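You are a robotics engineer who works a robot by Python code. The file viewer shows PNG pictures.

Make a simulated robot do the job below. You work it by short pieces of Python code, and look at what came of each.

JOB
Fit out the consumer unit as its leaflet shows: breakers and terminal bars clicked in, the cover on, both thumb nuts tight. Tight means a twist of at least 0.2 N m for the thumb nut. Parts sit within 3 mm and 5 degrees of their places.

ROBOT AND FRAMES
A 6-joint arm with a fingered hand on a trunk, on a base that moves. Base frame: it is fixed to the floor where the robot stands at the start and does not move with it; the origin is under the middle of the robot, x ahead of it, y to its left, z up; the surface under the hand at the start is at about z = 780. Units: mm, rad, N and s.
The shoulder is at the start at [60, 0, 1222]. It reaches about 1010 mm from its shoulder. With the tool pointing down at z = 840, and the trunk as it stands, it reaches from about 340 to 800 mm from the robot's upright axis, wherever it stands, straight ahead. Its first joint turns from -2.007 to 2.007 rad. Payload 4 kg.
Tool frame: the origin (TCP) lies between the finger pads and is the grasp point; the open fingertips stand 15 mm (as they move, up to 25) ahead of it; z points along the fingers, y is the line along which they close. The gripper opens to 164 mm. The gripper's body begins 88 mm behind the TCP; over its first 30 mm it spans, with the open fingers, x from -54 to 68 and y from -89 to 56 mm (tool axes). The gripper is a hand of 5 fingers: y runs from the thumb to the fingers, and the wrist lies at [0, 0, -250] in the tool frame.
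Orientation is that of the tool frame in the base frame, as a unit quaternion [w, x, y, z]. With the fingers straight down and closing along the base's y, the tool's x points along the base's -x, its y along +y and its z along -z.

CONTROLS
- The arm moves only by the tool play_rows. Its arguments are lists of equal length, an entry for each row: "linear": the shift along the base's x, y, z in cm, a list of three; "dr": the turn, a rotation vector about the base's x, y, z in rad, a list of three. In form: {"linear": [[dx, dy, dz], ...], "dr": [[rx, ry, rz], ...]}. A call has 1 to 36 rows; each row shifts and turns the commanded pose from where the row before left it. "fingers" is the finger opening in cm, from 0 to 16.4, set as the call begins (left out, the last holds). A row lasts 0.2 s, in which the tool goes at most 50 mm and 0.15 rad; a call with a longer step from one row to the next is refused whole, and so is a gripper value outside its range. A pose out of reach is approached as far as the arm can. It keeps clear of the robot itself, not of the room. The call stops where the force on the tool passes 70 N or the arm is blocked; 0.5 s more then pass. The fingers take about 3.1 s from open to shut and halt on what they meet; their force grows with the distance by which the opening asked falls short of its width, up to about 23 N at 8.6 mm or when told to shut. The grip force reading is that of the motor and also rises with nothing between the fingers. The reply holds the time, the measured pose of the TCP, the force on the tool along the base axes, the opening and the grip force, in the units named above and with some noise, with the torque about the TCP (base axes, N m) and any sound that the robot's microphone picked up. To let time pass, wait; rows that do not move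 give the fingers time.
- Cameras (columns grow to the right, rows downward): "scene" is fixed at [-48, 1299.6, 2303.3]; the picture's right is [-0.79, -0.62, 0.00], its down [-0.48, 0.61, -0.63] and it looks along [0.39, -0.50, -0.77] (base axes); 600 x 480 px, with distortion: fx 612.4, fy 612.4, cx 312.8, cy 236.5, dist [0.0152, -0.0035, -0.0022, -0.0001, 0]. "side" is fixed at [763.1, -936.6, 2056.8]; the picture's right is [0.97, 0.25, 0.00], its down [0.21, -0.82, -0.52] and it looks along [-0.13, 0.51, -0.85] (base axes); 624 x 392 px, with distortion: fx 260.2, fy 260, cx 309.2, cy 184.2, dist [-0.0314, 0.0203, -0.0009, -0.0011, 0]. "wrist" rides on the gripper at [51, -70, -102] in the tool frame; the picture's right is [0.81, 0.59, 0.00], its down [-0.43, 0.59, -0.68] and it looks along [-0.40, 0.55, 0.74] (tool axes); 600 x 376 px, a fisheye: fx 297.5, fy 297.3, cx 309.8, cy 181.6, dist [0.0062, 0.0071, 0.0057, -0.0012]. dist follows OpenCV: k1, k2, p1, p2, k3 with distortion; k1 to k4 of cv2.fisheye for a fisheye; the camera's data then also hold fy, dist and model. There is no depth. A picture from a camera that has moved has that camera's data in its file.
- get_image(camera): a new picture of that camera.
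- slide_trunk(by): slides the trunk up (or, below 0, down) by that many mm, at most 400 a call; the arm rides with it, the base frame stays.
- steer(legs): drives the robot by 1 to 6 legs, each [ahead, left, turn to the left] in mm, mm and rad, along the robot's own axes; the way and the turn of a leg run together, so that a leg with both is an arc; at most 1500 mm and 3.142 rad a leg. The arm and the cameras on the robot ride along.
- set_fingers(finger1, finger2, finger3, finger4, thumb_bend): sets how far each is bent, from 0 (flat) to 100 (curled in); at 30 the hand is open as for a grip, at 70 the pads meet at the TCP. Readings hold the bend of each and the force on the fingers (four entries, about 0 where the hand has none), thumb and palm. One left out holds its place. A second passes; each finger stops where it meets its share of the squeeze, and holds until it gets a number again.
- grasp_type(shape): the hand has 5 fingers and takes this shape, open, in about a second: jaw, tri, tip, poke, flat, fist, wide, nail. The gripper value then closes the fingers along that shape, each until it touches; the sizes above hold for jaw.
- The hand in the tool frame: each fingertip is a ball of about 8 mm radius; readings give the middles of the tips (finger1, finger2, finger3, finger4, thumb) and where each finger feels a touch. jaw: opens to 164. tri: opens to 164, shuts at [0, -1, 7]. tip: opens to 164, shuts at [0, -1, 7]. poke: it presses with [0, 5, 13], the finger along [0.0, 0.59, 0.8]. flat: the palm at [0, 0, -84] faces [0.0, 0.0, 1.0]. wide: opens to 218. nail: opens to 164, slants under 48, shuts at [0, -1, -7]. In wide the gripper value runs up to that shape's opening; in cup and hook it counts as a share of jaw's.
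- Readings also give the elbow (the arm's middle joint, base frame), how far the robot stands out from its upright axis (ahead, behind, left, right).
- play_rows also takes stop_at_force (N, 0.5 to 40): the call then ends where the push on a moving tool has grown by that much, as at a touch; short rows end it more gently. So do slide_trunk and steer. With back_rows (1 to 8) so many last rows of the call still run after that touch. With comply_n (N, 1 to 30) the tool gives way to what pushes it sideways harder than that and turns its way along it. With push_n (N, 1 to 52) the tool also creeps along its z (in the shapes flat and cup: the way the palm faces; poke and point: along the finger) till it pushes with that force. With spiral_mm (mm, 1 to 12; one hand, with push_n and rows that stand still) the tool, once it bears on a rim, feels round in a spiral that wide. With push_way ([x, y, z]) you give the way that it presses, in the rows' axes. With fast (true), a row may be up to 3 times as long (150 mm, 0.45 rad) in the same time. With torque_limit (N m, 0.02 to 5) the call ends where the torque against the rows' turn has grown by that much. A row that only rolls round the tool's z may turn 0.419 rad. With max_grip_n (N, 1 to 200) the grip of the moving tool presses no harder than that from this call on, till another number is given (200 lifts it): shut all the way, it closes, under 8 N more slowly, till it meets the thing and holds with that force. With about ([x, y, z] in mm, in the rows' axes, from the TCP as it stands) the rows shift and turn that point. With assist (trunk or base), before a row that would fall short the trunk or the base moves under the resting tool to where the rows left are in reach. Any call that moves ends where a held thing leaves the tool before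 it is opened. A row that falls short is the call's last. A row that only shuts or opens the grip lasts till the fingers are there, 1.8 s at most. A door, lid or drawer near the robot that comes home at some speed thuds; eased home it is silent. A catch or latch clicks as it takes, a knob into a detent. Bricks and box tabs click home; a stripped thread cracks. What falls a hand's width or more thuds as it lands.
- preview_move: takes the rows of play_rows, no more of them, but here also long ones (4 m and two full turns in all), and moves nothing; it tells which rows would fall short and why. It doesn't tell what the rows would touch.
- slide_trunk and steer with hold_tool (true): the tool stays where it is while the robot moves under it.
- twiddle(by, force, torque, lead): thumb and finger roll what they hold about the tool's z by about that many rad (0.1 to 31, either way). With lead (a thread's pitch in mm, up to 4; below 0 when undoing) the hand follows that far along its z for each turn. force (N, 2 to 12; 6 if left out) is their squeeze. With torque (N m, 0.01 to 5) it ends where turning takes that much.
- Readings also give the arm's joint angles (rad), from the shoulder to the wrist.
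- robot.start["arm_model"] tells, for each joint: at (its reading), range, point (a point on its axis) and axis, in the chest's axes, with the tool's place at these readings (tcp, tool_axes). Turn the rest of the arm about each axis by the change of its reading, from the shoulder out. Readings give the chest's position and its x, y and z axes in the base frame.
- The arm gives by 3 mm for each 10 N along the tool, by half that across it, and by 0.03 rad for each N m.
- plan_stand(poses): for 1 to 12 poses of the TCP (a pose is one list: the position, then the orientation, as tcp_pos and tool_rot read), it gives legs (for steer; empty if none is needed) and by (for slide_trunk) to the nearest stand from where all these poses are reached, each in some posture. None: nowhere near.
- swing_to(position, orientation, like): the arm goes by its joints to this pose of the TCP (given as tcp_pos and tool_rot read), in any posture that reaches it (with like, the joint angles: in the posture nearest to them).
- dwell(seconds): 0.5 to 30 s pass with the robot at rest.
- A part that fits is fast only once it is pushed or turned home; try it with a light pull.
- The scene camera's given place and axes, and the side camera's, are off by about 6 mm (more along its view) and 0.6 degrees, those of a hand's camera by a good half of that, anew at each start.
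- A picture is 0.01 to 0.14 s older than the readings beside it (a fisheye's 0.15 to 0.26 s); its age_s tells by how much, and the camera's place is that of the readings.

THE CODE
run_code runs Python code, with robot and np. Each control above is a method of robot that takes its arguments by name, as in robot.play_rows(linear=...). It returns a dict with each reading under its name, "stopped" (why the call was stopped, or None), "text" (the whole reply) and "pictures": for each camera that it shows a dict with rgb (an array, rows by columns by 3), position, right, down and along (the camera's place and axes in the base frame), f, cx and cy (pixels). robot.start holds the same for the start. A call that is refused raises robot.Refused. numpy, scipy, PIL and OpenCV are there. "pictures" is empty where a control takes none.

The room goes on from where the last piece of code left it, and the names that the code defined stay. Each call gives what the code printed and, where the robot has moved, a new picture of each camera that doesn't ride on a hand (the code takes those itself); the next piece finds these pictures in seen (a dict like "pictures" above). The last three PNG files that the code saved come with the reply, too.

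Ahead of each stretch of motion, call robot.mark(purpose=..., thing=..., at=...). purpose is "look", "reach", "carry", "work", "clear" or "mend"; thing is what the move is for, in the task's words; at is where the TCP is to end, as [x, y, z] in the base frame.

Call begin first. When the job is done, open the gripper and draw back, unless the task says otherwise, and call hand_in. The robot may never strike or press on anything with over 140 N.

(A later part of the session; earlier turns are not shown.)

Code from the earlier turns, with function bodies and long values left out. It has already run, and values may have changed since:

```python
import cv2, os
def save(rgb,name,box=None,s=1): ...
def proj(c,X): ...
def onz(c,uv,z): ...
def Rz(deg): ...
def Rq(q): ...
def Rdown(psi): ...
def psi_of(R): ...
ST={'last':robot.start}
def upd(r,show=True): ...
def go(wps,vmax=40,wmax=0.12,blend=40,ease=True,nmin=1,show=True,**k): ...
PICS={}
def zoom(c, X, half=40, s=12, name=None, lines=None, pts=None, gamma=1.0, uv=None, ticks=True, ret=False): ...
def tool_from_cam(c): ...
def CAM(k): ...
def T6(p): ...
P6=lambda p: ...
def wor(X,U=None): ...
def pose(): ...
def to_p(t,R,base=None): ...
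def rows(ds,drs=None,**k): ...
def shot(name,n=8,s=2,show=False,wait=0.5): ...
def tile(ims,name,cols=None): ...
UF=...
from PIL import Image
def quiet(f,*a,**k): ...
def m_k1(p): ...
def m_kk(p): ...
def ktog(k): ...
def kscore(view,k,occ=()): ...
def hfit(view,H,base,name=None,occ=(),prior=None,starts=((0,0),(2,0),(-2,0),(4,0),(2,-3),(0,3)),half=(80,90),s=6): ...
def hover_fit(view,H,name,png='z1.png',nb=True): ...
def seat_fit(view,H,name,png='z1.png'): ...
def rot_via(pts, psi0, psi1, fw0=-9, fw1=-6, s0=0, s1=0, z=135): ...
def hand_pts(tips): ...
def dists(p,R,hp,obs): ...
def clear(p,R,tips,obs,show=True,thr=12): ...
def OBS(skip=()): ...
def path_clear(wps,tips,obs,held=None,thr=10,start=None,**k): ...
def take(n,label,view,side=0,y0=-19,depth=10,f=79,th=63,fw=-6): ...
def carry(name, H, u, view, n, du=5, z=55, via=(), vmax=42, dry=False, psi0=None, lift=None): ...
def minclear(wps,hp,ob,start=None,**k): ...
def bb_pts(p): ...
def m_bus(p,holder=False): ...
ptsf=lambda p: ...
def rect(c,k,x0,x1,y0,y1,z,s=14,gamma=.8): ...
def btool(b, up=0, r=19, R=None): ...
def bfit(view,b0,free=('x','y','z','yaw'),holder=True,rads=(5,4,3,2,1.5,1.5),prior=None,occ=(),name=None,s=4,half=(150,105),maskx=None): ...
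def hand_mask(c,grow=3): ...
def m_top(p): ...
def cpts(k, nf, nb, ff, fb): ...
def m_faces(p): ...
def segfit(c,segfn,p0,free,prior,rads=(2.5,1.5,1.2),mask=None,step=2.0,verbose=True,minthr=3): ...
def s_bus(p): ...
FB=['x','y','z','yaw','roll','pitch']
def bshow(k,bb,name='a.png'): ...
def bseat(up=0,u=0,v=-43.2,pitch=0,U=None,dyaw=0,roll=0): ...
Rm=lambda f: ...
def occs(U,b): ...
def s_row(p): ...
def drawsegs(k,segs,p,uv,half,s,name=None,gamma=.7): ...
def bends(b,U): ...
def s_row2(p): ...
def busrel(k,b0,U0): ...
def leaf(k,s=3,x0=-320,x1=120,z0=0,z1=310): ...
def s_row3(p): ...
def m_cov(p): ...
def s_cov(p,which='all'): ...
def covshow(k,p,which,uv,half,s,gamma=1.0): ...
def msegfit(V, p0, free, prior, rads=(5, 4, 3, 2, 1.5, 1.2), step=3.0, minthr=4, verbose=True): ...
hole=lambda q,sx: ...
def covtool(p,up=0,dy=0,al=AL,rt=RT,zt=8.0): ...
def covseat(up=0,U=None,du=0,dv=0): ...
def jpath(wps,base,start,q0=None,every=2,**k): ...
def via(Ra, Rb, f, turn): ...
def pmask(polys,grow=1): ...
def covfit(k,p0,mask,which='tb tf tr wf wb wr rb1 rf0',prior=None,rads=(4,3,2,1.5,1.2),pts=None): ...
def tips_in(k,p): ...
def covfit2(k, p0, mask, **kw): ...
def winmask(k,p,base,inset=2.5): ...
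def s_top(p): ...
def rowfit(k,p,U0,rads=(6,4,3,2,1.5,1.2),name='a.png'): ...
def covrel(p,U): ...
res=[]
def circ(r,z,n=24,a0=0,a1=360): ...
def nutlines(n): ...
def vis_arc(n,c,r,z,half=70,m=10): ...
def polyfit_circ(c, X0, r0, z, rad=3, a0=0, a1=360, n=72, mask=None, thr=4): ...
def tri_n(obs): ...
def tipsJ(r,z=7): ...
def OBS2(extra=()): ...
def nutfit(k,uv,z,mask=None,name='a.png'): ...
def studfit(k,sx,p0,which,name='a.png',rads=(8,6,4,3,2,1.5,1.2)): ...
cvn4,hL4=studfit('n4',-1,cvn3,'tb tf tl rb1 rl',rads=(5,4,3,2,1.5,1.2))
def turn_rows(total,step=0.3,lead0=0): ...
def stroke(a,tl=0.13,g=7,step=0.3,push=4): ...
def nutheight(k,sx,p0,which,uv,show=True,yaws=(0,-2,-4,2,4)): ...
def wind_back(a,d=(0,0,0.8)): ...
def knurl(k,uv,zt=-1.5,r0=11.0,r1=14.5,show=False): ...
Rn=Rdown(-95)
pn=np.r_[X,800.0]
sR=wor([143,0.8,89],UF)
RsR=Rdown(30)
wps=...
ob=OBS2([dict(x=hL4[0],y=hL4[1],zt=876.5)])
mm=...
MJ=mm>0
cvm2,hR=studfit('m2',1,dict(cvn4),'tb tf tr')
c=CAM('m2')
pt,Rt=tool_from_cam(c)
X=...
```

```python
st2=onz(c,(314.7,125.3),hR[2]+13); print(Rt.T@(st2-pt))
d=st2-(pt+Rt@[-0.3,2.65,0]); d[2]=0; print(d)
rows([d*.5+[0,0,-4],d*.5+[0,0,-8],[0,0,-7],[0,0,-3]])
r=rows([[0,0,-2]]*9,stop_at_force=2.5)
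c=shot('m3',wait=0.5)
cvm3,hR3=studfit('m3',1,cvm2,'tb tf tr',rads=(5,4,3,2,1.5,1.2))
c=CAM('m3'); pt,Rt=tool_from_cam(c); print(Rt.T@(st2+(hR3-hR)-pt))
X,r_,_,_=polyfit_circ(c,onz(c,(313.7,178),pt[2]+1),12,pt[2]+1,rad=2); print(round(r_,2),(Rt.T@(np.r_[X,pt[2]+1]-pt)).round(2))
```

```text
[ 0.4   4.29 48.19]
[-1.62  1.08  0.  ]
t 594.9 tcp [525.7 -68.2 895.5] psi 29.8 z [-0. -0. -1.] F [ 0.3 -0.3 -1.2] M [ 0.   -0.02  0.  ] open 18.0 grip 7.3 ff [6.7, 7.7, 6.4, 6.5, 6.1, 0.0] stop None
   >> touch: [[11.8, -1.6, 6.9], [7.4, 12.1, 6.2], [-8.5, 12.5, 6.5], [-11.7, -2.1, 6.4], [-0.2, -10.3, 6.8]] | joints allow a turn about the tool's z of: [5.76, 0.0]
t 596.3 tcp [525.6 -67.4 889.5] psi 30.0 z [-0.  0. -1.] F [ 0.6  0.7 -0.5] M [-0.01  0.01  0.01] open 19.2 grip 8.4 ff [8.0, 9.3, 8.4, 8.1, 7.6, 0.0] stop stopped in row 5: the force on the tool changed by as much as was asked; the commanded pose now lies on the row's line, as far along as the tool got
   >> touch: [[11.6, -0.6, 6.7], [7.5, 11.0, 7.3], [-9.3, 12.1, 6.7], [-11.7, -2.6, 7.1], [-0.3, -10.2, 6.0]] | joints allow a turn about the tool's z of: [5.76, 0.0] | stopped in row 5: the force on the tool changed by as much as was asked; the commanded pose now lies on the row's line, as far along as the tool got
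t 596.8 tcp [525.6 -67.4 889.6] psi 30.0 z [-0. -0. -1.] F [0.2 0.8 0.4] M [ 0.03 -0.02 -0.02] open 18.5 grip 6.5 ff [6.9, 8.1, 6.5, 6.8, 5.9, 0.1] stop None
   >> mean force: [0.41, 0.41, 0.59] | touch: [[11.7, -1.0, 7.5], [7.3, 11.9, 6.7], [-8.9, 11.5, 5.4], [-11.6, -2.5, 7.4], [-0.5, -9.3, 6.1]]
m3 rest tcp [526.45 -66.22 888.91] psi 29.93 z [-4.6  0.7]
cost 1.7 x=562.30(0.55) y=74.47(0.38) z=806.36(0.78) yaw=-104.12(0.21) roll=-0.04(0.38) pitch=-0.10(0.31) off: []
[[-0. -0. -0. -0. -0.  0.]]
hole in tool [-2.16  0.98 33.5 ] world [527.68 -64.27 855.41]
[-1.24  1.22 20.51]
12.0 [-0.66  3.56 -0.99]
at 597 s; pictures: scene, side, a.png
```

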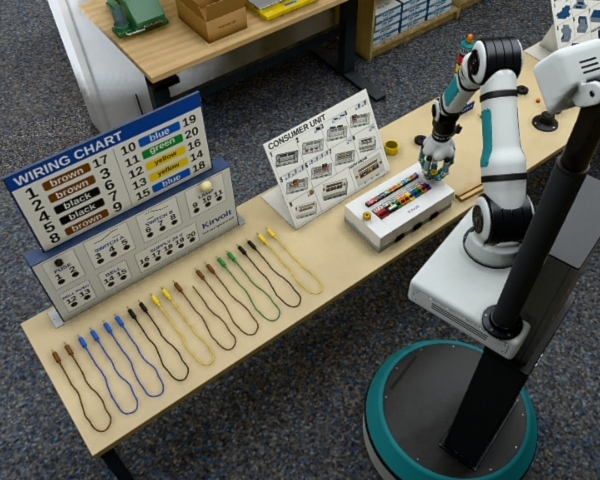

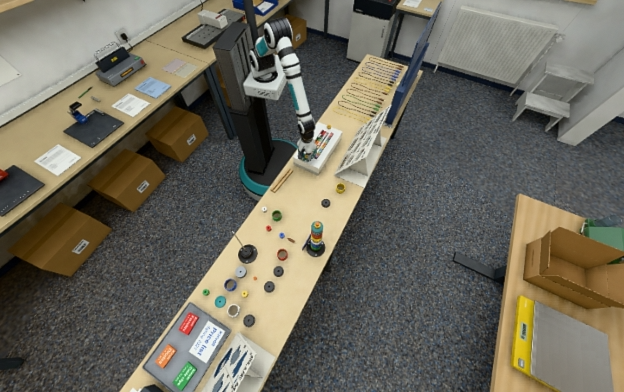

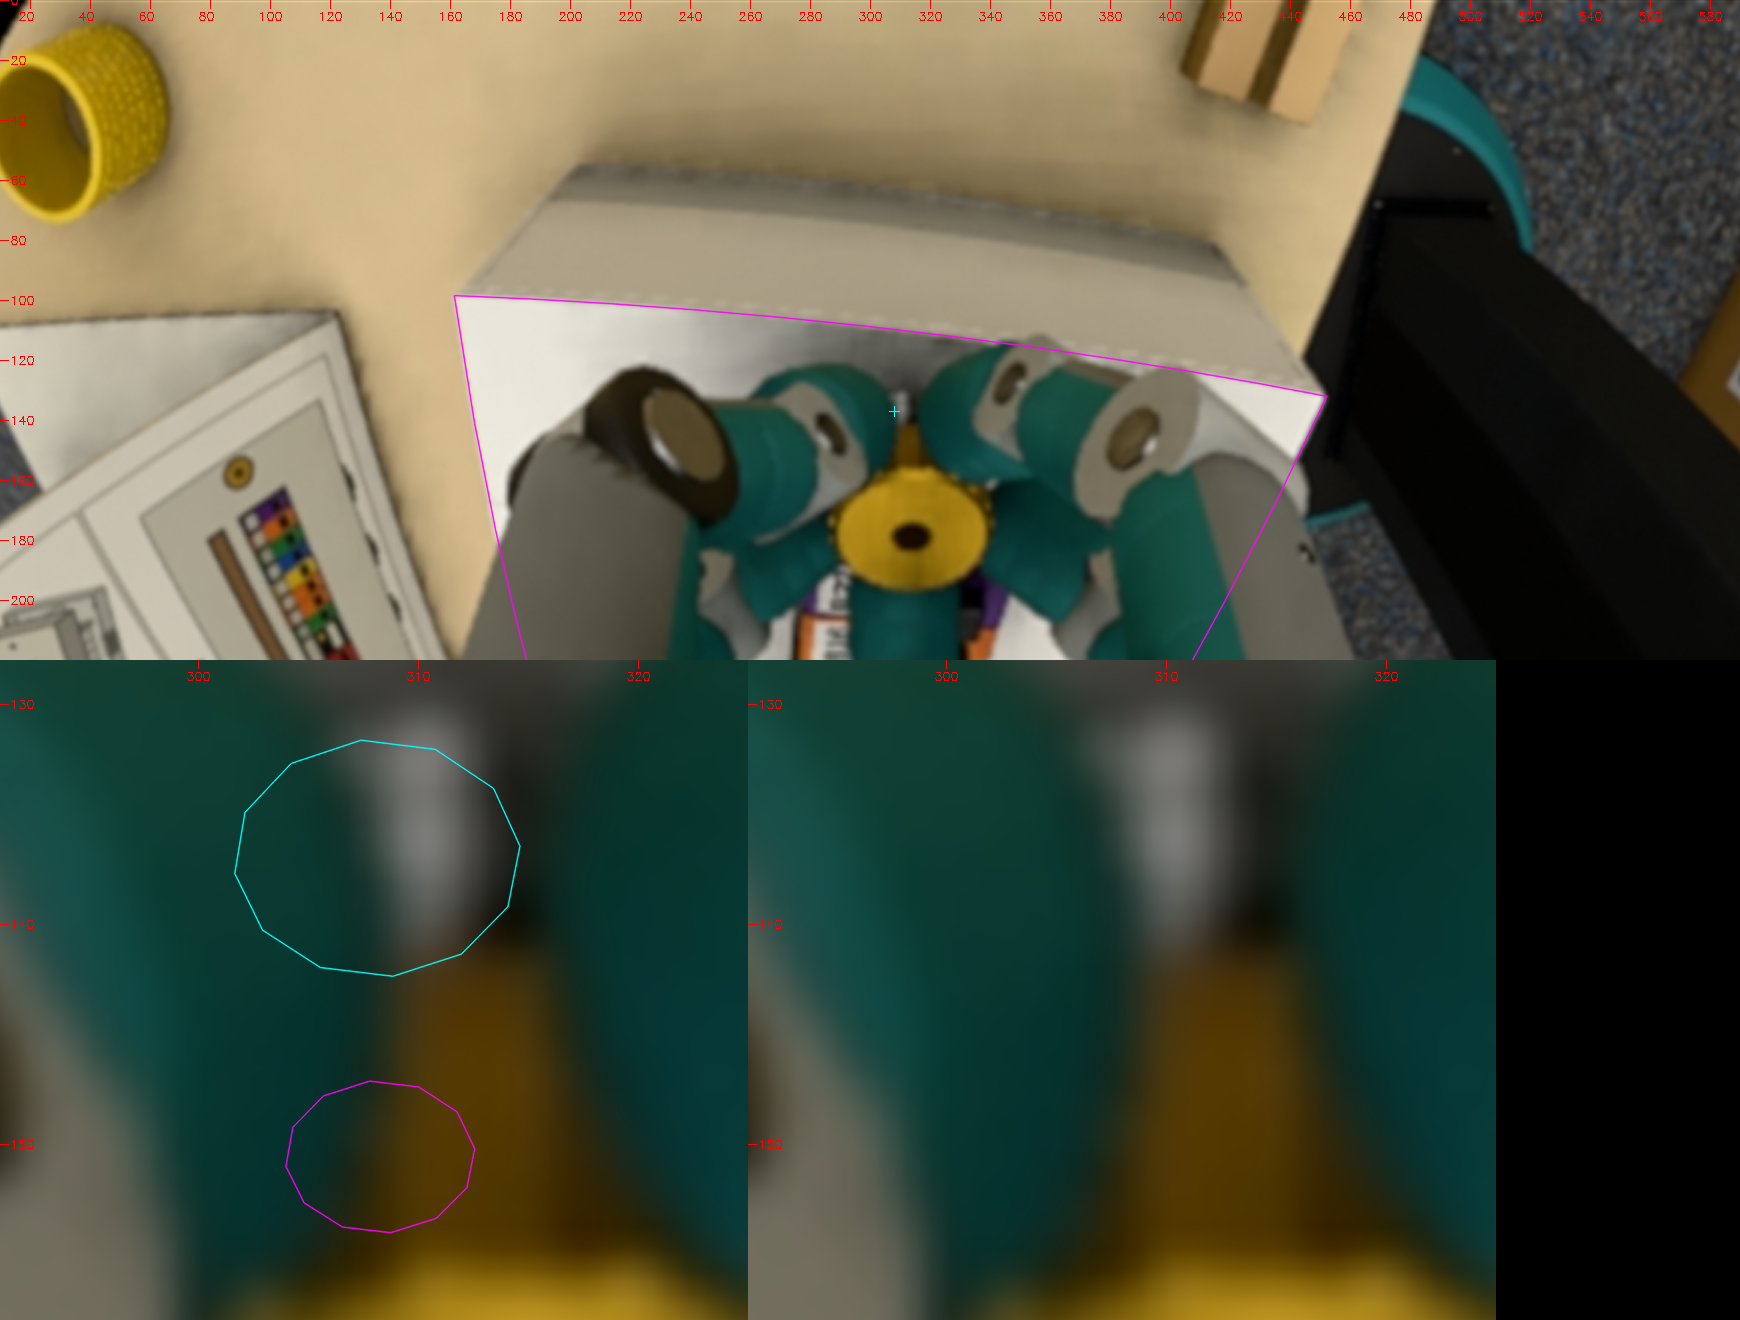

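```python
import inspect
print(pose())
print({k:v for k,v in ST['last'].items() if k not in('pictures',)})
print(pt,Rt,hR3)
```

```text
(array([526.45, -66.22, 888.91]), array([[-0.87, -0.5 , -0.  ],
       [-0.5 ,  0.87,  0.  ],
       [ 0.  ,  0.  , -1.  ]]))
{'stopped': None, 'text': 'time_s: 596.8\ntcp_pos: [525.6, -67.4, 889.6]\ntool_rot: [-0.002, -0.259, 0.966, 0.0]\nwrist_force: [0.2, 0.8, 0.4]\nmean force: [0.41, 0.41, 0.59]\nmoment: [0.03, -0.02, -0.02]\nopening: 18.5\ngrip_force: 6.5\nshape: jaw\nbend: [65.0, 64.0, 64.0, 65.0, 66.0]\nfinger forces: [6.9, 8.1, 6.5, 6.8, 5.9, 0.1]\nfingertips: [[16.4, -4.4, 7.0], [11.7, 17.3, 6.4], [-12.1, 16.5, 5.3], [-17.0, -3.8, 6.8], [-0.2, -15.7, 5.7]]\ntouch: [[11.7, -1.0, 7.5], [7.3, 11.9, 6.7], [-8.9, 11.5, 5.4], [-11.6, -2.5, 7.4], [-0.5, -9.3, 6.1]]\njoint angles: [0.799, 0.675, 0.0, 1.937, -0.005, 0.529, -2.889]\nelbow: [361.4, 101.8, 1470.3]\ntrunk travel left (down, up): [-748.0, 242.0]\nrobot x, y, heading: [122.5, 284.6, -0.001]\nstands out: [463.0, 349.0, 308.0, 467.0]\nchest position: [126.4, 283.9, 1220.2]\nchest axes: [[1.0, -0.0002, -0.0011], [0.0002, 1.0, 0.0006], [0.0011, -0.0006, 1.0]]', 'time_s': 596.8, 'tcp_pos': [525.6, -67.4, 889.6], 'tool_rot': [-0.002, -0.259, 0.966, 0.0], 'wrist_force': [0.2, 0.8, 0.4], 'mean force': [0.41, 0.41, 0.59], 'moment': [0.03, -0.02, -0.02], 'opening': 18.5, 'grip_force': 6.5, 'shape': 'jaw', 'bend': [65.0, 64.0, 64.0, 65.0, 66.0], 'finger forces': [6.9, 8.1, 6.5, 6.8, 5.9, 0.1], 'fingertips': [[16.4, -4.4, 7.0], [11.7, 17.3, 6.4], [-12.1, 16.5, 5.3], [-17.0, -3.8, 6.8], [-0.2, -15.7, 5.7]], 'touch': [[11.7, -1.0, 7.5], [7.3, 11.9, 6.7], [-8.9, 11.5, 5.4], [-11.6, -2.5, 7.4], [-0.5, -9.3, 6.1]], 'joint angles': [0.799, 0.675, 0.0, 1.937, -0.005, 0.529, -2.889], 'elbow': [361.4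, 101.8, 1470.3], 'trunk travel left (down, up)': [-748.0, 242.0], 'robot x, y, heading': [122.5, 284.6, -0.001], 'stands out': [463.0, 349.0, 308.0, 467.0], 'chest position': [126.4, 283.9, 1220.2], 'chest axes': [[1.0, -0.0002, -0.0011], [0.0002, 1.0, 0.0006], [0.0011, -0.0006, 1.0]]}
[526.45 -66.22 888.91] [[-0.87 -0.5  -0.  ]
 [-0.5   0.87  0.  ]
 [ 0.    0.   -1.  ]] [527.68 -64.27 855.41]
at 597 s; pictures: none, as the robot has not moved
```

```python
d=Rt@np.array([-0.7,-2.1,0]); print(d)
robot.mark(purpose='work',thing='thumb nut (right)',at=[526+d[0],-66+d[1],881])
r=rows([d/2,d/2,[0,0,0],[0,0,0],[0,0,0],[0,0,0]],push_n=5)
print(r['text'])
c=shot('m4',show=True)
```

```text
[ 1.65 -1.47 -0.01]
t 598.3 tcp [527.5 -68.9 883.1] psi 30.0 z [-0. -0. -1.] F [-1.1 -0.7  0.8] M [-0.01  0.04  0.01] open 19.3 grip 8.9 ff [9.1, 9.8, 7.6, 7.6, 6.8, 0.0] stop None
   >> mean force: [-1.13, -1.15, 0.05] | touch: [[12.2, -1.9, 6.6], [8.8, 12.0, 7.3], [-8.0, 13.2, 5.9], [-11.9, -1.5, 6.4], [0.3, -10.3, 6.7]] | joints allow a turn about the tool's z of: [5.76, 0.0]
time_s: 598.3
tcp_pos: [527.5, -68.9, 883.1]
tool_rot: [-0.002, -0.259, 0.966, 0.0]
wrist_force: [-1.1, -0.7, 0.8]
mean force: [-1.13, -1.15, 0.05]
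moment: [-0.01, 0.04, 0.01]
opening: 19.3
grip_force: 8.9
shape: jaw
bend: [65.0, 64.0, 64.0, 66.0, 66.0]
finger forces: [9.1, 9.8, 7.6, 7.6, 6.8, 0.0]
fingertips: [[16.4, -4.4, 7.0], [11.7, 17.3, 6.4], [-12.1, 16.5, 5.3], [-17.0, -3.8, 6.8], [-0.2, -15.7, 5.7]]
touch: [[12.2, -1.9, 6.6], [8.8, 12.0, 7.3], [-8.0, 13.2, 5.9], [-11.9, -1.5, 6.4], [0.3, -10.3, 6.7]]
joint angles: [0.799, 0.696, 0.0, 1.925, -0.007, 0.522, -2.887]
elbow: [362.9, 102.5, 1462.5]
joints allow a turn about the tool's z of: [5.76, 0.0]
trunk travel left (down, up): [-748.0, 242.0]
robot x, y, heading: [122.5, 284.6, -0.001]
stands out: [465.0, 349.0, 308.0, 469.0]
chest position: [126.2, 283.6, 1220.1]
chest axes: [[1.0, -0.0003, -0.001], [0.0003, 1.0, 0.0008], [0.001, -0.0008, 1.0]]
t 598.8 tcp [527.5 -68.9 883.2] psi 30.0 z [-0. -0. -1.] F [-0.8 -1.7  0.5] M [-0.03  0.02 -0.04] open 19.3 grip 8.4 ff [9.1, 9.7, 7.6, 7.6, 6.8, 0.1] stop None
   >> mean force: [-1.04, -0.97, 0.15] | touch: [[13.6, -2.5, 6.8], [9.6, 11.3, 6.5], [-7.7, 12.1, 6.6], [-12.0, -2.5, 6.6], [-0.4, -9.9, 5.2]]
m4 rest tcp [528.   -68.51 883.62] psi 29.95 z [-3.9  0.7]
at 599 s; pictures: scene, side, m4.png
```

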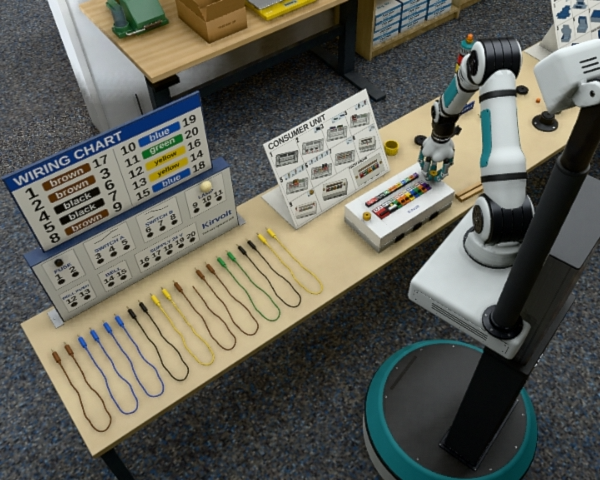

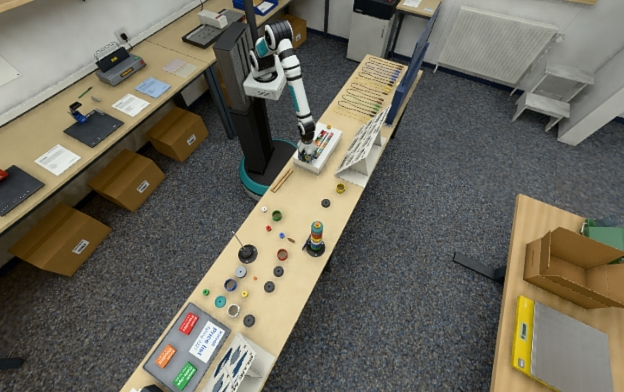

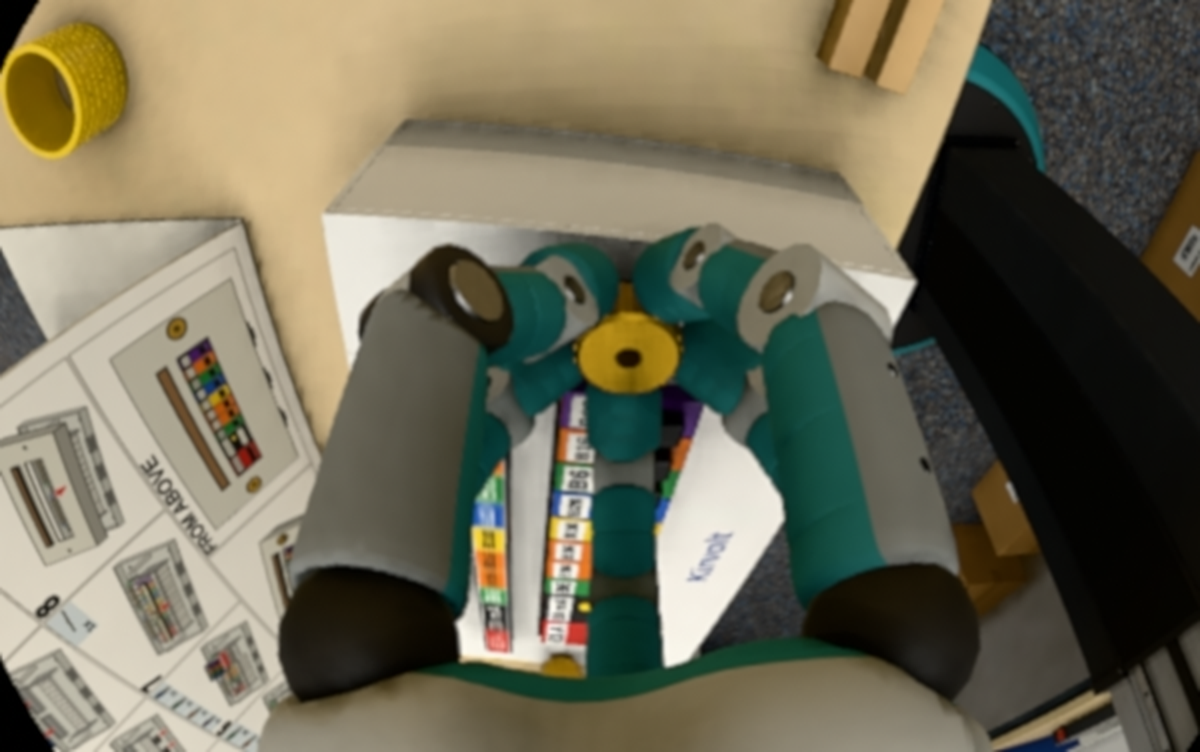

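```python
c=CAM('m4'); pt,Rt=tool_from_cam(c)
for k in ['m3','m4']:
    c=CAM(k); p_,R_=tool_from_cam(c)
    for zt in (-2,0,2):
        z=p_[2]-zt
        X,_,_,_=polyfit_circ(c,onz(c,(314,179),z),3.1,z,rad=3,n=36)
        print(k,zt,'nut centre tool',(R_.T@(np.r_[X,z]-p_)).round(2),'world',np.round(X,2))
print('hole',hR3)
tile([zoom(CAM(k),tool_from_cam(CAM(k))[0],(25,25),14) for k in ['m3','m4']],'a.png',2)
print([k for k in PICS.keys()][-25:])
```

```text
m3 -2 nut centre tool [-0.12  2.63 -1.99] world [525.25 -63.88]
m3 0 nut centre tool [-1.15  4.1   0.01] world [525.4  -62.09]
m3 2 nut centre tool [-2.15  5.59  2.01] world [525.52 -60.3 ]
m4 -2 nut centre tool [-0.05  2.58 -1.99] world [526.76 -66.25]
m4 0 nut centre tool [-1.07  4.05  0.01] world [526.9  -64.46]
m4 2 nut centre tool [-2.08  5.52  2.01] world [527.03 -62.69]
hole [527.68 -64.27 855.41]
['c7', 'c8', 'c9', 'c10', 'c11', 'c12', 'c13', 'c14', 'c15', 'n0', 'n1', 'n2', 'n3', 'n4', 'n5', 'n6', 'n7', 'n8', 'n9', 'n10', 'n11', 'm1', 'm2', 'm3', 'm4']
at 599 s; pictures: a.png
```

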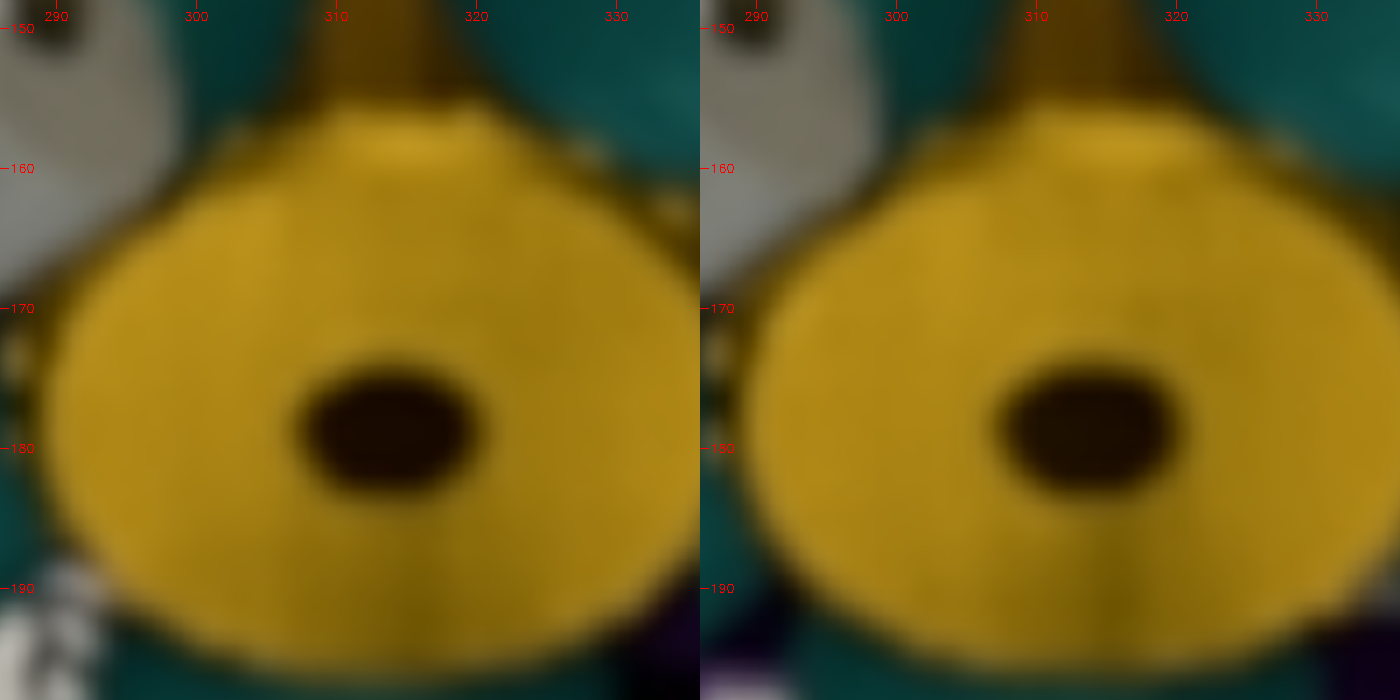

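```python
ecc=Rt@np.array([-0.1,2.4,0]); ecc[2]=0
AXR=np.array(ST['last']['tcp_pos'])+ecc; print('axis (reading frame)',AXR)
robot.mark(purpose='work',thing='thumb nut (right)',at=[528,-67,880])
drs=turn_rows(5.65,0.3,3)
r=rows([[0,0,0]]*len(drs),drs,push_n=4,torque_limit=0.13,max_grip_n=7,fingers=0,about=ecc.tolist())
print(r['text'])
c=shot('m5',show=True)
```

```text
axis (reading frame) [526.39 -66.77 883.2 ]
t 604.2 tcp [529.2 -67.3 878.7] psi 66.2 z [-0.01  0.   -1.  ] F [-1.2 -1.6  2.4] M [-0.07  0.01  0.04] open 19.5 grip 6.6 ff [7.3, 8.8, 6.3, 6.7, 5.4, 0.0] stop None
   >> touch: [[12.5, -2.4, 7.6], [8.6, 11.6, 7.3], [-7.2, 14.3, 5.6], [-11.1, -2.3, 5.8], [1.5, -9.6, 5.8]] | joints allow a turn about the tool's z of: [0.175, -5.76]
time_s: 604.2
tcp_pos: [529.2, -67.3, 878.7]
tool_rot: [-0.002, -0.546, 0.838, 0.002]
wrist_force: [-1.2, -1.6, 2.4]
moment: [-0.07, 0.01, 0.04]
opening: 19.5
grip_force: 6.6
shape: jaw
bend: [65.0, 64.0, 64.0, 66.0, 66.0]
finger forces: [7.3, 8.8, 6.3, 6.7, 5.4, 0.0]
fingertips: [[17.9, -4.6, 7.3], [11.6, 16.6, 7.7], [-10.8, 17.7, 6.3], [-15.9, -3.7, 6.6], [-0.2, -15.7, 5.7]]
touch: [[12.5, -2.4, 7.6], [8.6, 11.6, 7.3], [-7.2, 14.3, 5.6], [-11.1, -2.3, 5.8], [1.5, -9.6, 5.8]]
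joint angles: [0.796, 0.705, 0.0, 1.922, -0.007, 0.517, 2.768]
elbow: [367.3, 96.6, 1462.0]
joints allow a turn about the tool's z of: [0.175, -5.76]
trunk travel left (down, up): [-748.0, 242.0]
robot x, y, heading: [122.5, 284.6, -0.001]
stands out: [471.0, 349.0, 308.0, 454.0]
chest position: [126.1, 283.7, 1220.1]
chest axes: [[1.0, -0.0003, -0.0008], [0.0003, 1.0, 0.0007], [0.0008, -0.0007, 1.0]]
t 604.7 tcp [529.2 -67.3 878.7] psi 66.3 z [-0.01  0.   -1.  ] F [-1.6 -1.2  2.2] M [0.01 0.   0.  ] open 19.5 grip 6.6 ff [7.5, 8.9, 6.3, 6.6, 5.4, 0.0] stop None
   >> mean force: [-1.36, -1.69, 2.48] | touch: [[13.0, -2.1, 7.1], [9.4, 12.0, 7.5], [-7.9, 12.6, 6.4], [-11.0, -2.0, 5.2], [0.7, -10.2, 6.5]]
m5 rest tcp [528.68 -67.54 878.3 ] psi 66.28 z [-5.4  0.9]
at 605 s; pictures: scene, side, m5.png
```

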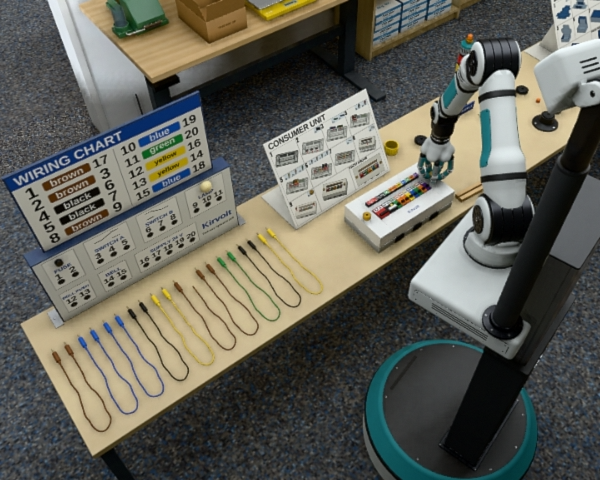

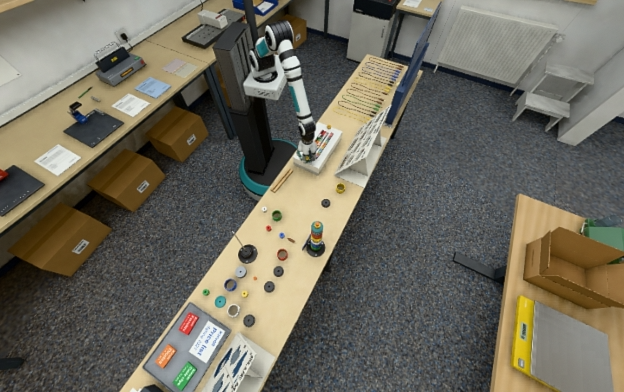

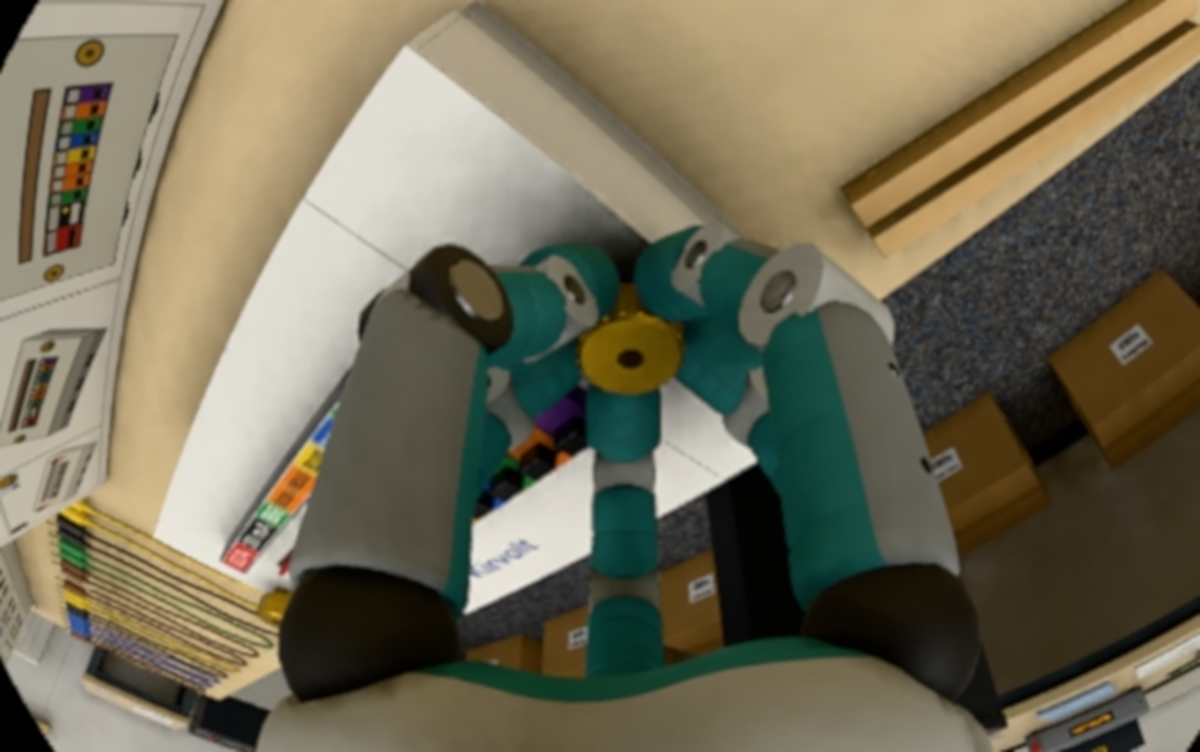

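```python
print(cvm3)
for k in PICS:
    if k[0] in 'nm' and k[1:].isdigit():
        s=PICS[k]['state']; print(k,s['time_s'],s['tcp_pos'],'psi %.1f'%psi_of(Rq(s['tool_rot'])),s['opening'],s['grip_force'],s.get('mean force'))
```

```text
{'x': 562.3017561104916, 'y': 74.46660228190325, 'z': 806.3586593921225, 'yaw': -104.1227268992383, 'roll': -0.036358481425126245, 'pitch': -0.10067397852213791, 'L': 321.3062535066291, 'W': 170.0180253446878, 'H': 48.79519596102147, 't': 2.2, 'wl': 218.44031729289722, 'w0': -31.355733822017477, 'w1': 15.50732891337319, 'rl': 218.50174988966864, 'r0': 30.836061712570615, 'r1': 44.8401929037562, 'rh': 12.418362894269558, 'hx': 143.07444617794275, 'hy': 0.24294644125301287}
n0 498.4 [607.6, 105.6, 919.5] psi -84.9 98.1 0.1 None
n1 504.0 [551.3, 325.6, 830.8] psi -20.1 42.6 0.2 [-0.56, -0.33, -0.45]
n2 507.8 [554.2, 329.1, 800.9] psi -19.7 21.0 12.2 [-0.09, 0.11, 0.2]
n3 511.3 [598.5, 208.0, 914.9] psi 61.7 22.0 12.3 [-0.53, 0.13, 0.01]
n4 514.6 [595.3, 210.9, 888.4] psi 61.7 22.0 11.9 [0.18, 0.05, -0.32]
n5 521.5 [595.0, 210.3, 880.2] psi 97.9 20.4 6.9 None
n6 532.1 [596.3, 209.0, 878.4] psi 97.9 22.1 6.4 None
n7 545.2 [595.7, 208.7, 878.9] psi 97.8 22.1 7.9 [-1.4, 0.02, 2.85]
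n8 566.3 [595.7, 208.9, 875.7] psi -176.8 22.4 6.8 [1.8, 0.68, 0.44]
n9 568.9 [595.3, 207.8, 875.4] psi 177.1 22.8 13.1 [-0.74, -0.22, -0.08]
n10 573.2 [596.3, 209.3, 874.4] psi 156.2 22.1 13.1 [-2.93, 2.51, 0.02]
n11 578.3 [596.7, 209.5, 874.5] psi 145.8 20.3 23.0 [0.48, -0.7, 0.39]
m1 584.6 [602.8, 372.6, 834.4] psi -95.2 42.5 0.0 [0.4, -0.29, 0.03]
m2 593.6 [529.7, -68.9, 916.8] psi 29.8 18.0 6.7 [0.11, -0.43, -0.59]
m3 596.8 [525.6, -67.4, 889.6] psi 30.0 18.5 6.5 [0.41, 0.41, 0.59]
m4 598.8 [527.5, -68.9, 883.2] psi 30.0 19.3 8.4 [-1.04, -0.97, 0.15]
m5 604.7 [529.2, -67.3, 878.7] psi 66.3 19.5 6.6 [-1.36, -1.69, 2.48]
at 605 s; pictures: none, as the robot has not moved
```

```python
pm5=nutheight('m5',1,cvm3,'tb tf tr br rb1 rf0',(315,179))
```

```text
4 cost 10.1 x=552.55(0.38) y=75.34(0.44) z=804.85(0.75) yaw=-100.49(0.14) roll=0.01(0.29) pitch=-0.04(0.26) off: [(0, 1, 13, 0.4)]
hole in tool [-1.25  2.52 24.58] nut px [314.82 179.08] z_tool -3.25 top above cover 27.81
at 605 s; pictures: a.png
```

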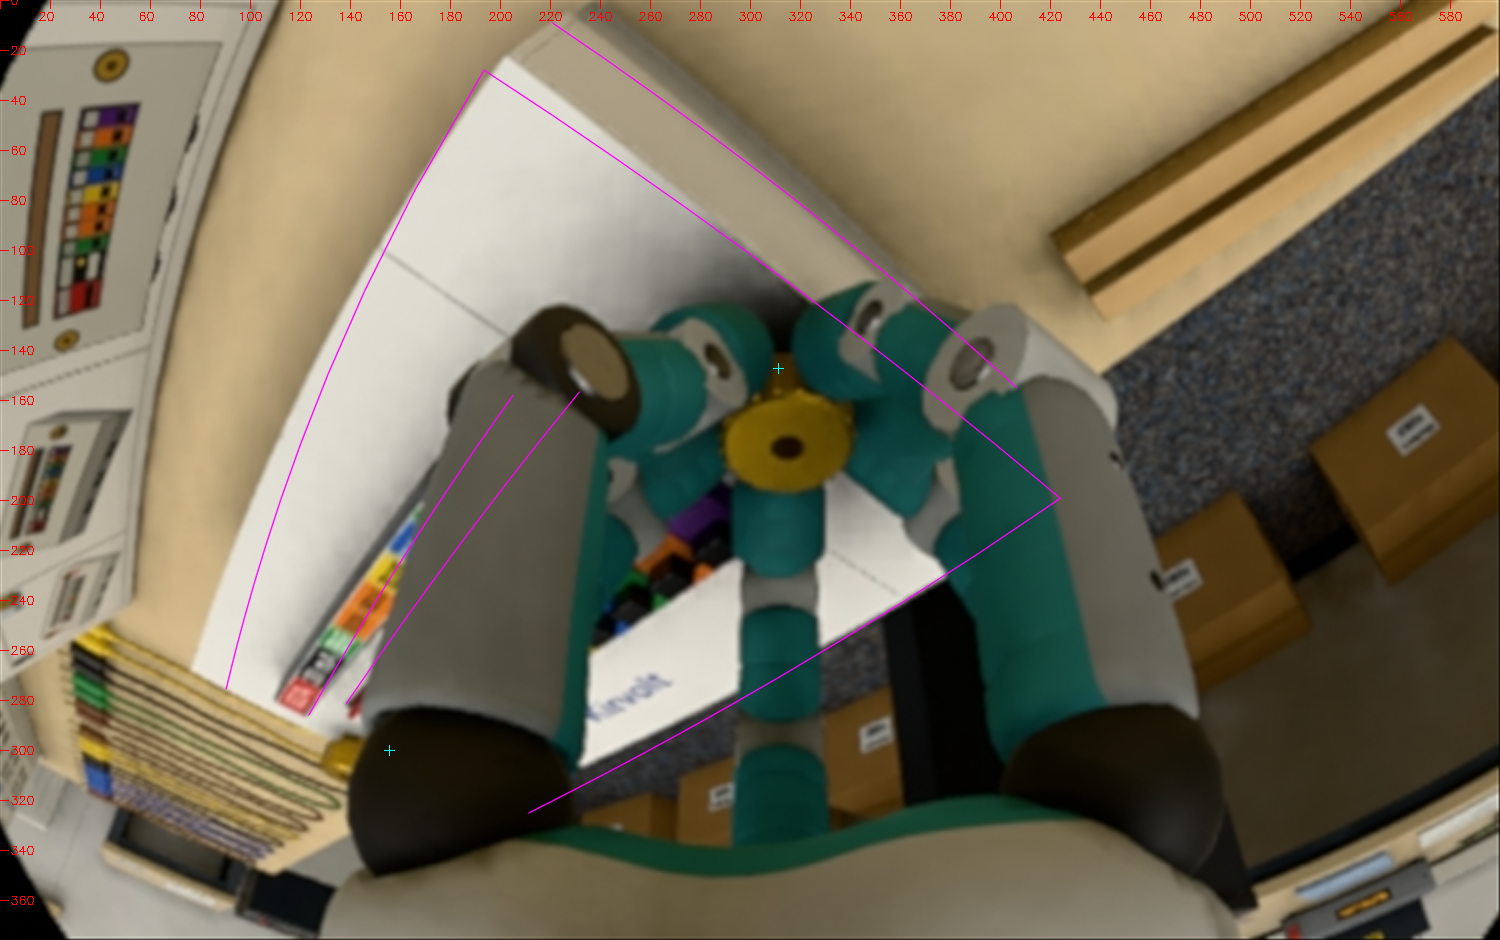

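```python
import io,contextlib
def covbest(k,p0,which,sx=1):
    c=CAM(k); pt,Rt=tool_from_cam(c); res=[]
    for dy in (0,-1,1,-2,2):
      for dx,dyy in ((0,0),(2,0),(-2,0),(0,2),(0,-2),(0,-4)):
        Q=Rz(dy); t,Rc=T6(P6(p0)); q=to_p(pt+Q@(t-pt)+[dx,dyy,0],Q@Rc,p0)
        v=dict(c=k,seg=lambda p:s_cov(p,which),mask=MJ); f=io.StringIO()
        with contextlib.redirect_stdout(f): p=msegfit([v],q,FB,dict(x=3,y=3,z=2,roll=.3,pitch=.3,yaw=2),rads=(6,4,3,2,1.5,1.2),minthr=10)[0]
        res.append((int(f.getvalue().split()[0]),-float(f.getvalue().split()[2]) if False else 0,p,f.getvalue().split('\n')[0]))
    return res
res=covbest('m5',cvm3,'tb tf tr br rb1')
for a in res: print(a[3][:170])
```

```text
Traceback (most recent call last):
  File "code361", line 11, in <module>
    res=covbest('m5',cvm3,'tb tf tr br rb1')
  File "code361", line 9, in covbest
    res.append((int(f.getvalue().split()[0]),-float(f.getvalue().split()[2]) if False else 0,p,f.getvalue().split('\n')[0]))
                ~~~^^^^^^^^^^^^^^^^^^^^^^^^^
ValueError: invalid literal for int() with base 10: 'cost'
at 605 s; pictures: none, as the robot has not moved
```

```python
def covbest(k,p0,which,sx=1):
    c=CAM(k); pt,Rt=tool_from_cam(c); res=[]
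    for dy in (0,-1.5,1.5):
      for dx,dyy in ((0,0),(2,0),(-2,0),(0,2),(0,-2),(0,-4)):
        Q=Rz(dy); t,Rc=T6(P6(p0)); q=to_p(pt+Q@(t-pt)+[dx,dyy,0],Q@Rc,p0)
        v=dict(c=k,seg=lambda p:s_cov(p,which),mask=MJ); f=io.StringIO()
        with contextlib.redirect_stdout(f): p=msegfit([v],q,FB,dict(x=3,y=3,z=2,roll=.3,pitch=.3,yaw=2),rads=(6,4,3,2,1.5,1.2),minthr=10)[0]
        res.append((float(f.getvalue().split()[1]),p,f.getvalue().split('\n')[0]))
    return res
res=covbest('m5',cvm3,'tb tf tr br rb1')
for a in res: print(a[2][:190])
```

```text
cost 4.9 x=561.18(0.14) y=73.86(0.23) z=806.67(0.34) yaw=-104.29(0.05) roll=-0.00(0.18) pitch=0.04(0.15) off: []
cost 5.7 x=561.19(0.14) y=73.84(0.23) z=806.65(0.34) yaw=-104.29(0.05) roll=0.01(0.18) pitch=0.03(0.15) off: []
cost 4.7 x=561.18(0.14) y=73.85(0.23) z=806.67(0.34) yaw=-104.29(0.05) roll=0.00(0.18) pitch=0.03(0.15) off: []
cost 5.4 x=561.18(0.14) y=73.87(0.23) z=806.66(0.34) yaw=-104.29(0.05) roll=-0.00(0.18) pitch=0.04(0.15) off: []
cost 5.0 x=561.18(0.14) y=73.84(0.23) z=806.68(0.34) yaw=-104.29(0.05) roll=0.01(0.18) pitch=0.03(0.15) off: []
cost 6.1 x=561.19(0.14) y=73.82(0.23) z=806.67(0.34) yaw=-104.29(0.05) roll=0.02(0.18) pitch=0.02(0.15) off: []
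cost 7.7 x=561.20(0.14) y=73.84(0.23) z=806.67(0.34) yaw=-104.30(0.05) roll=0.02(0.18) pitch=0.03(0.15) off: []
cost 10.2 x=561.20(0.14) y=73.84(0.23) z=806.68(0.34) yaw=-104.30(0.05) roll=0.02(0.18) pitch=0.03(0.15) off: []
cost 5.9 x=561.20(0.14) y=73.84(0.23) z=806.67(0.34) yaw=-104.29(0.05) roll=0.01(0.18) pitch=0.03(0.15) off: []
cost 7.9 x=561.20(0.14) y=73.86(0.23) z=806.65(0.34) yaw=-104.30(0.05) roll=0.02(0.18) pitch=0.04(0.15) off: []
cost 8.2 x=561.20(0.14) y=73.82(0.23) z=806.66(0.34) yaw=-104.30(0.05) roll=0.03(0.18) pitch=0.02(0.15) off: []
cost 9.6 x=561.20(0.14) y=73.81(0.23) z=806.68(0.34) yaw=-104.29(0.05) roll=0.03(0.18) pitch=0.02(0.15) off: []
cost 6.3 x=561.17(0.14) y=73.87(0.23) z=806.67(0.34) yaw=-104.29(0.05) roll=-0.01(0.18) pitch=0.04(0.15) off: []
cost 5.7 x=561.18(0.14) y=73.86(0.23) z=806.67(0.34) yaw=-104.29(0.05) roll=-0.00(0.18) pitch=0.04(0.15) off: []
cost 8.1 x=561.17(0.14) y=73.86(0.23) z=806.67(0.34) yaw=-104.29(0.05) roll=-0.01(0.18) pitch=0.04(0.15) off: []
cost 7.5 x=561.17(0.14) y=73.88(0.23) z=806.66(0.34) yaw=-104.29(0.05) roll=-0.01(0.18) pitch=0.04(0.15) off: []
cost 6.1 x=561.17(0.14) y=73.85(0.23) z=806.68(0.34) yaw=-104.29(0.05) roll=-0.01(0.18) pitch=0.03(0.15) off: []
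cost 6.9 x=561.18(0.14) y=73.83(0.23) z=806.66(0.34) yaw=-104.29(0.05) roll=0.01(0.18) pitch=0.02(0.15) off: []
at 605 s; pictures: none, as the robot has not moved
```

```python
cvm5=res[0][1]
def nutinfo(k,p,sx,uv):
    c=CAM(k); pt,Rt=tool_from_cam(c); t,Rc=T6(P6(p)); h=t+Rc@hole(p,sx)
    X,_,_,_=polyfit_circ(c,onz(c,uv,pt[2]+1),3.1,pt[2]+1,rad=2.5,n=36); u=proj(c,np.r_[X,pt[2]+1])
    zs=np.arange(14,32,.05); d=[np.linalg.norm(proj(c,h+Rc[:,2]*z)-u) for z in zs]; i=np.argmin(d)
    print(k,'hole in tool',(Rt.T@(h-pt)).round(2),'nut px',u.round(2),'top above cover %.2f (miss %.2f px)'%(zs[i],d[i]),'top in tool',(Rt.T@(h+Rc[:,2]*zs[i]-pt)).round(2))
    return h
h5=nutinfo('m5',cvm5,1,(315,179))
Image.fromarray(covshow('m5',cvm5,'tb tf tr br rb1',(300,188),(300,188),2.5)).save('a.png')
for k,uv in [('n5',None),('n11',None)]:
    c=CAM(k); save(c['rgb'],k+'.png',None,2)
```

```text
m5 hole in tool [-1.43  3.32 22.94] nut px [314.82 179.08] top above cover 23.55 (miss 2.30 px) top in tool [-1.38  3.44 -0.61]
at 605 s; pictures: a.png, n5.png, n11.png
```

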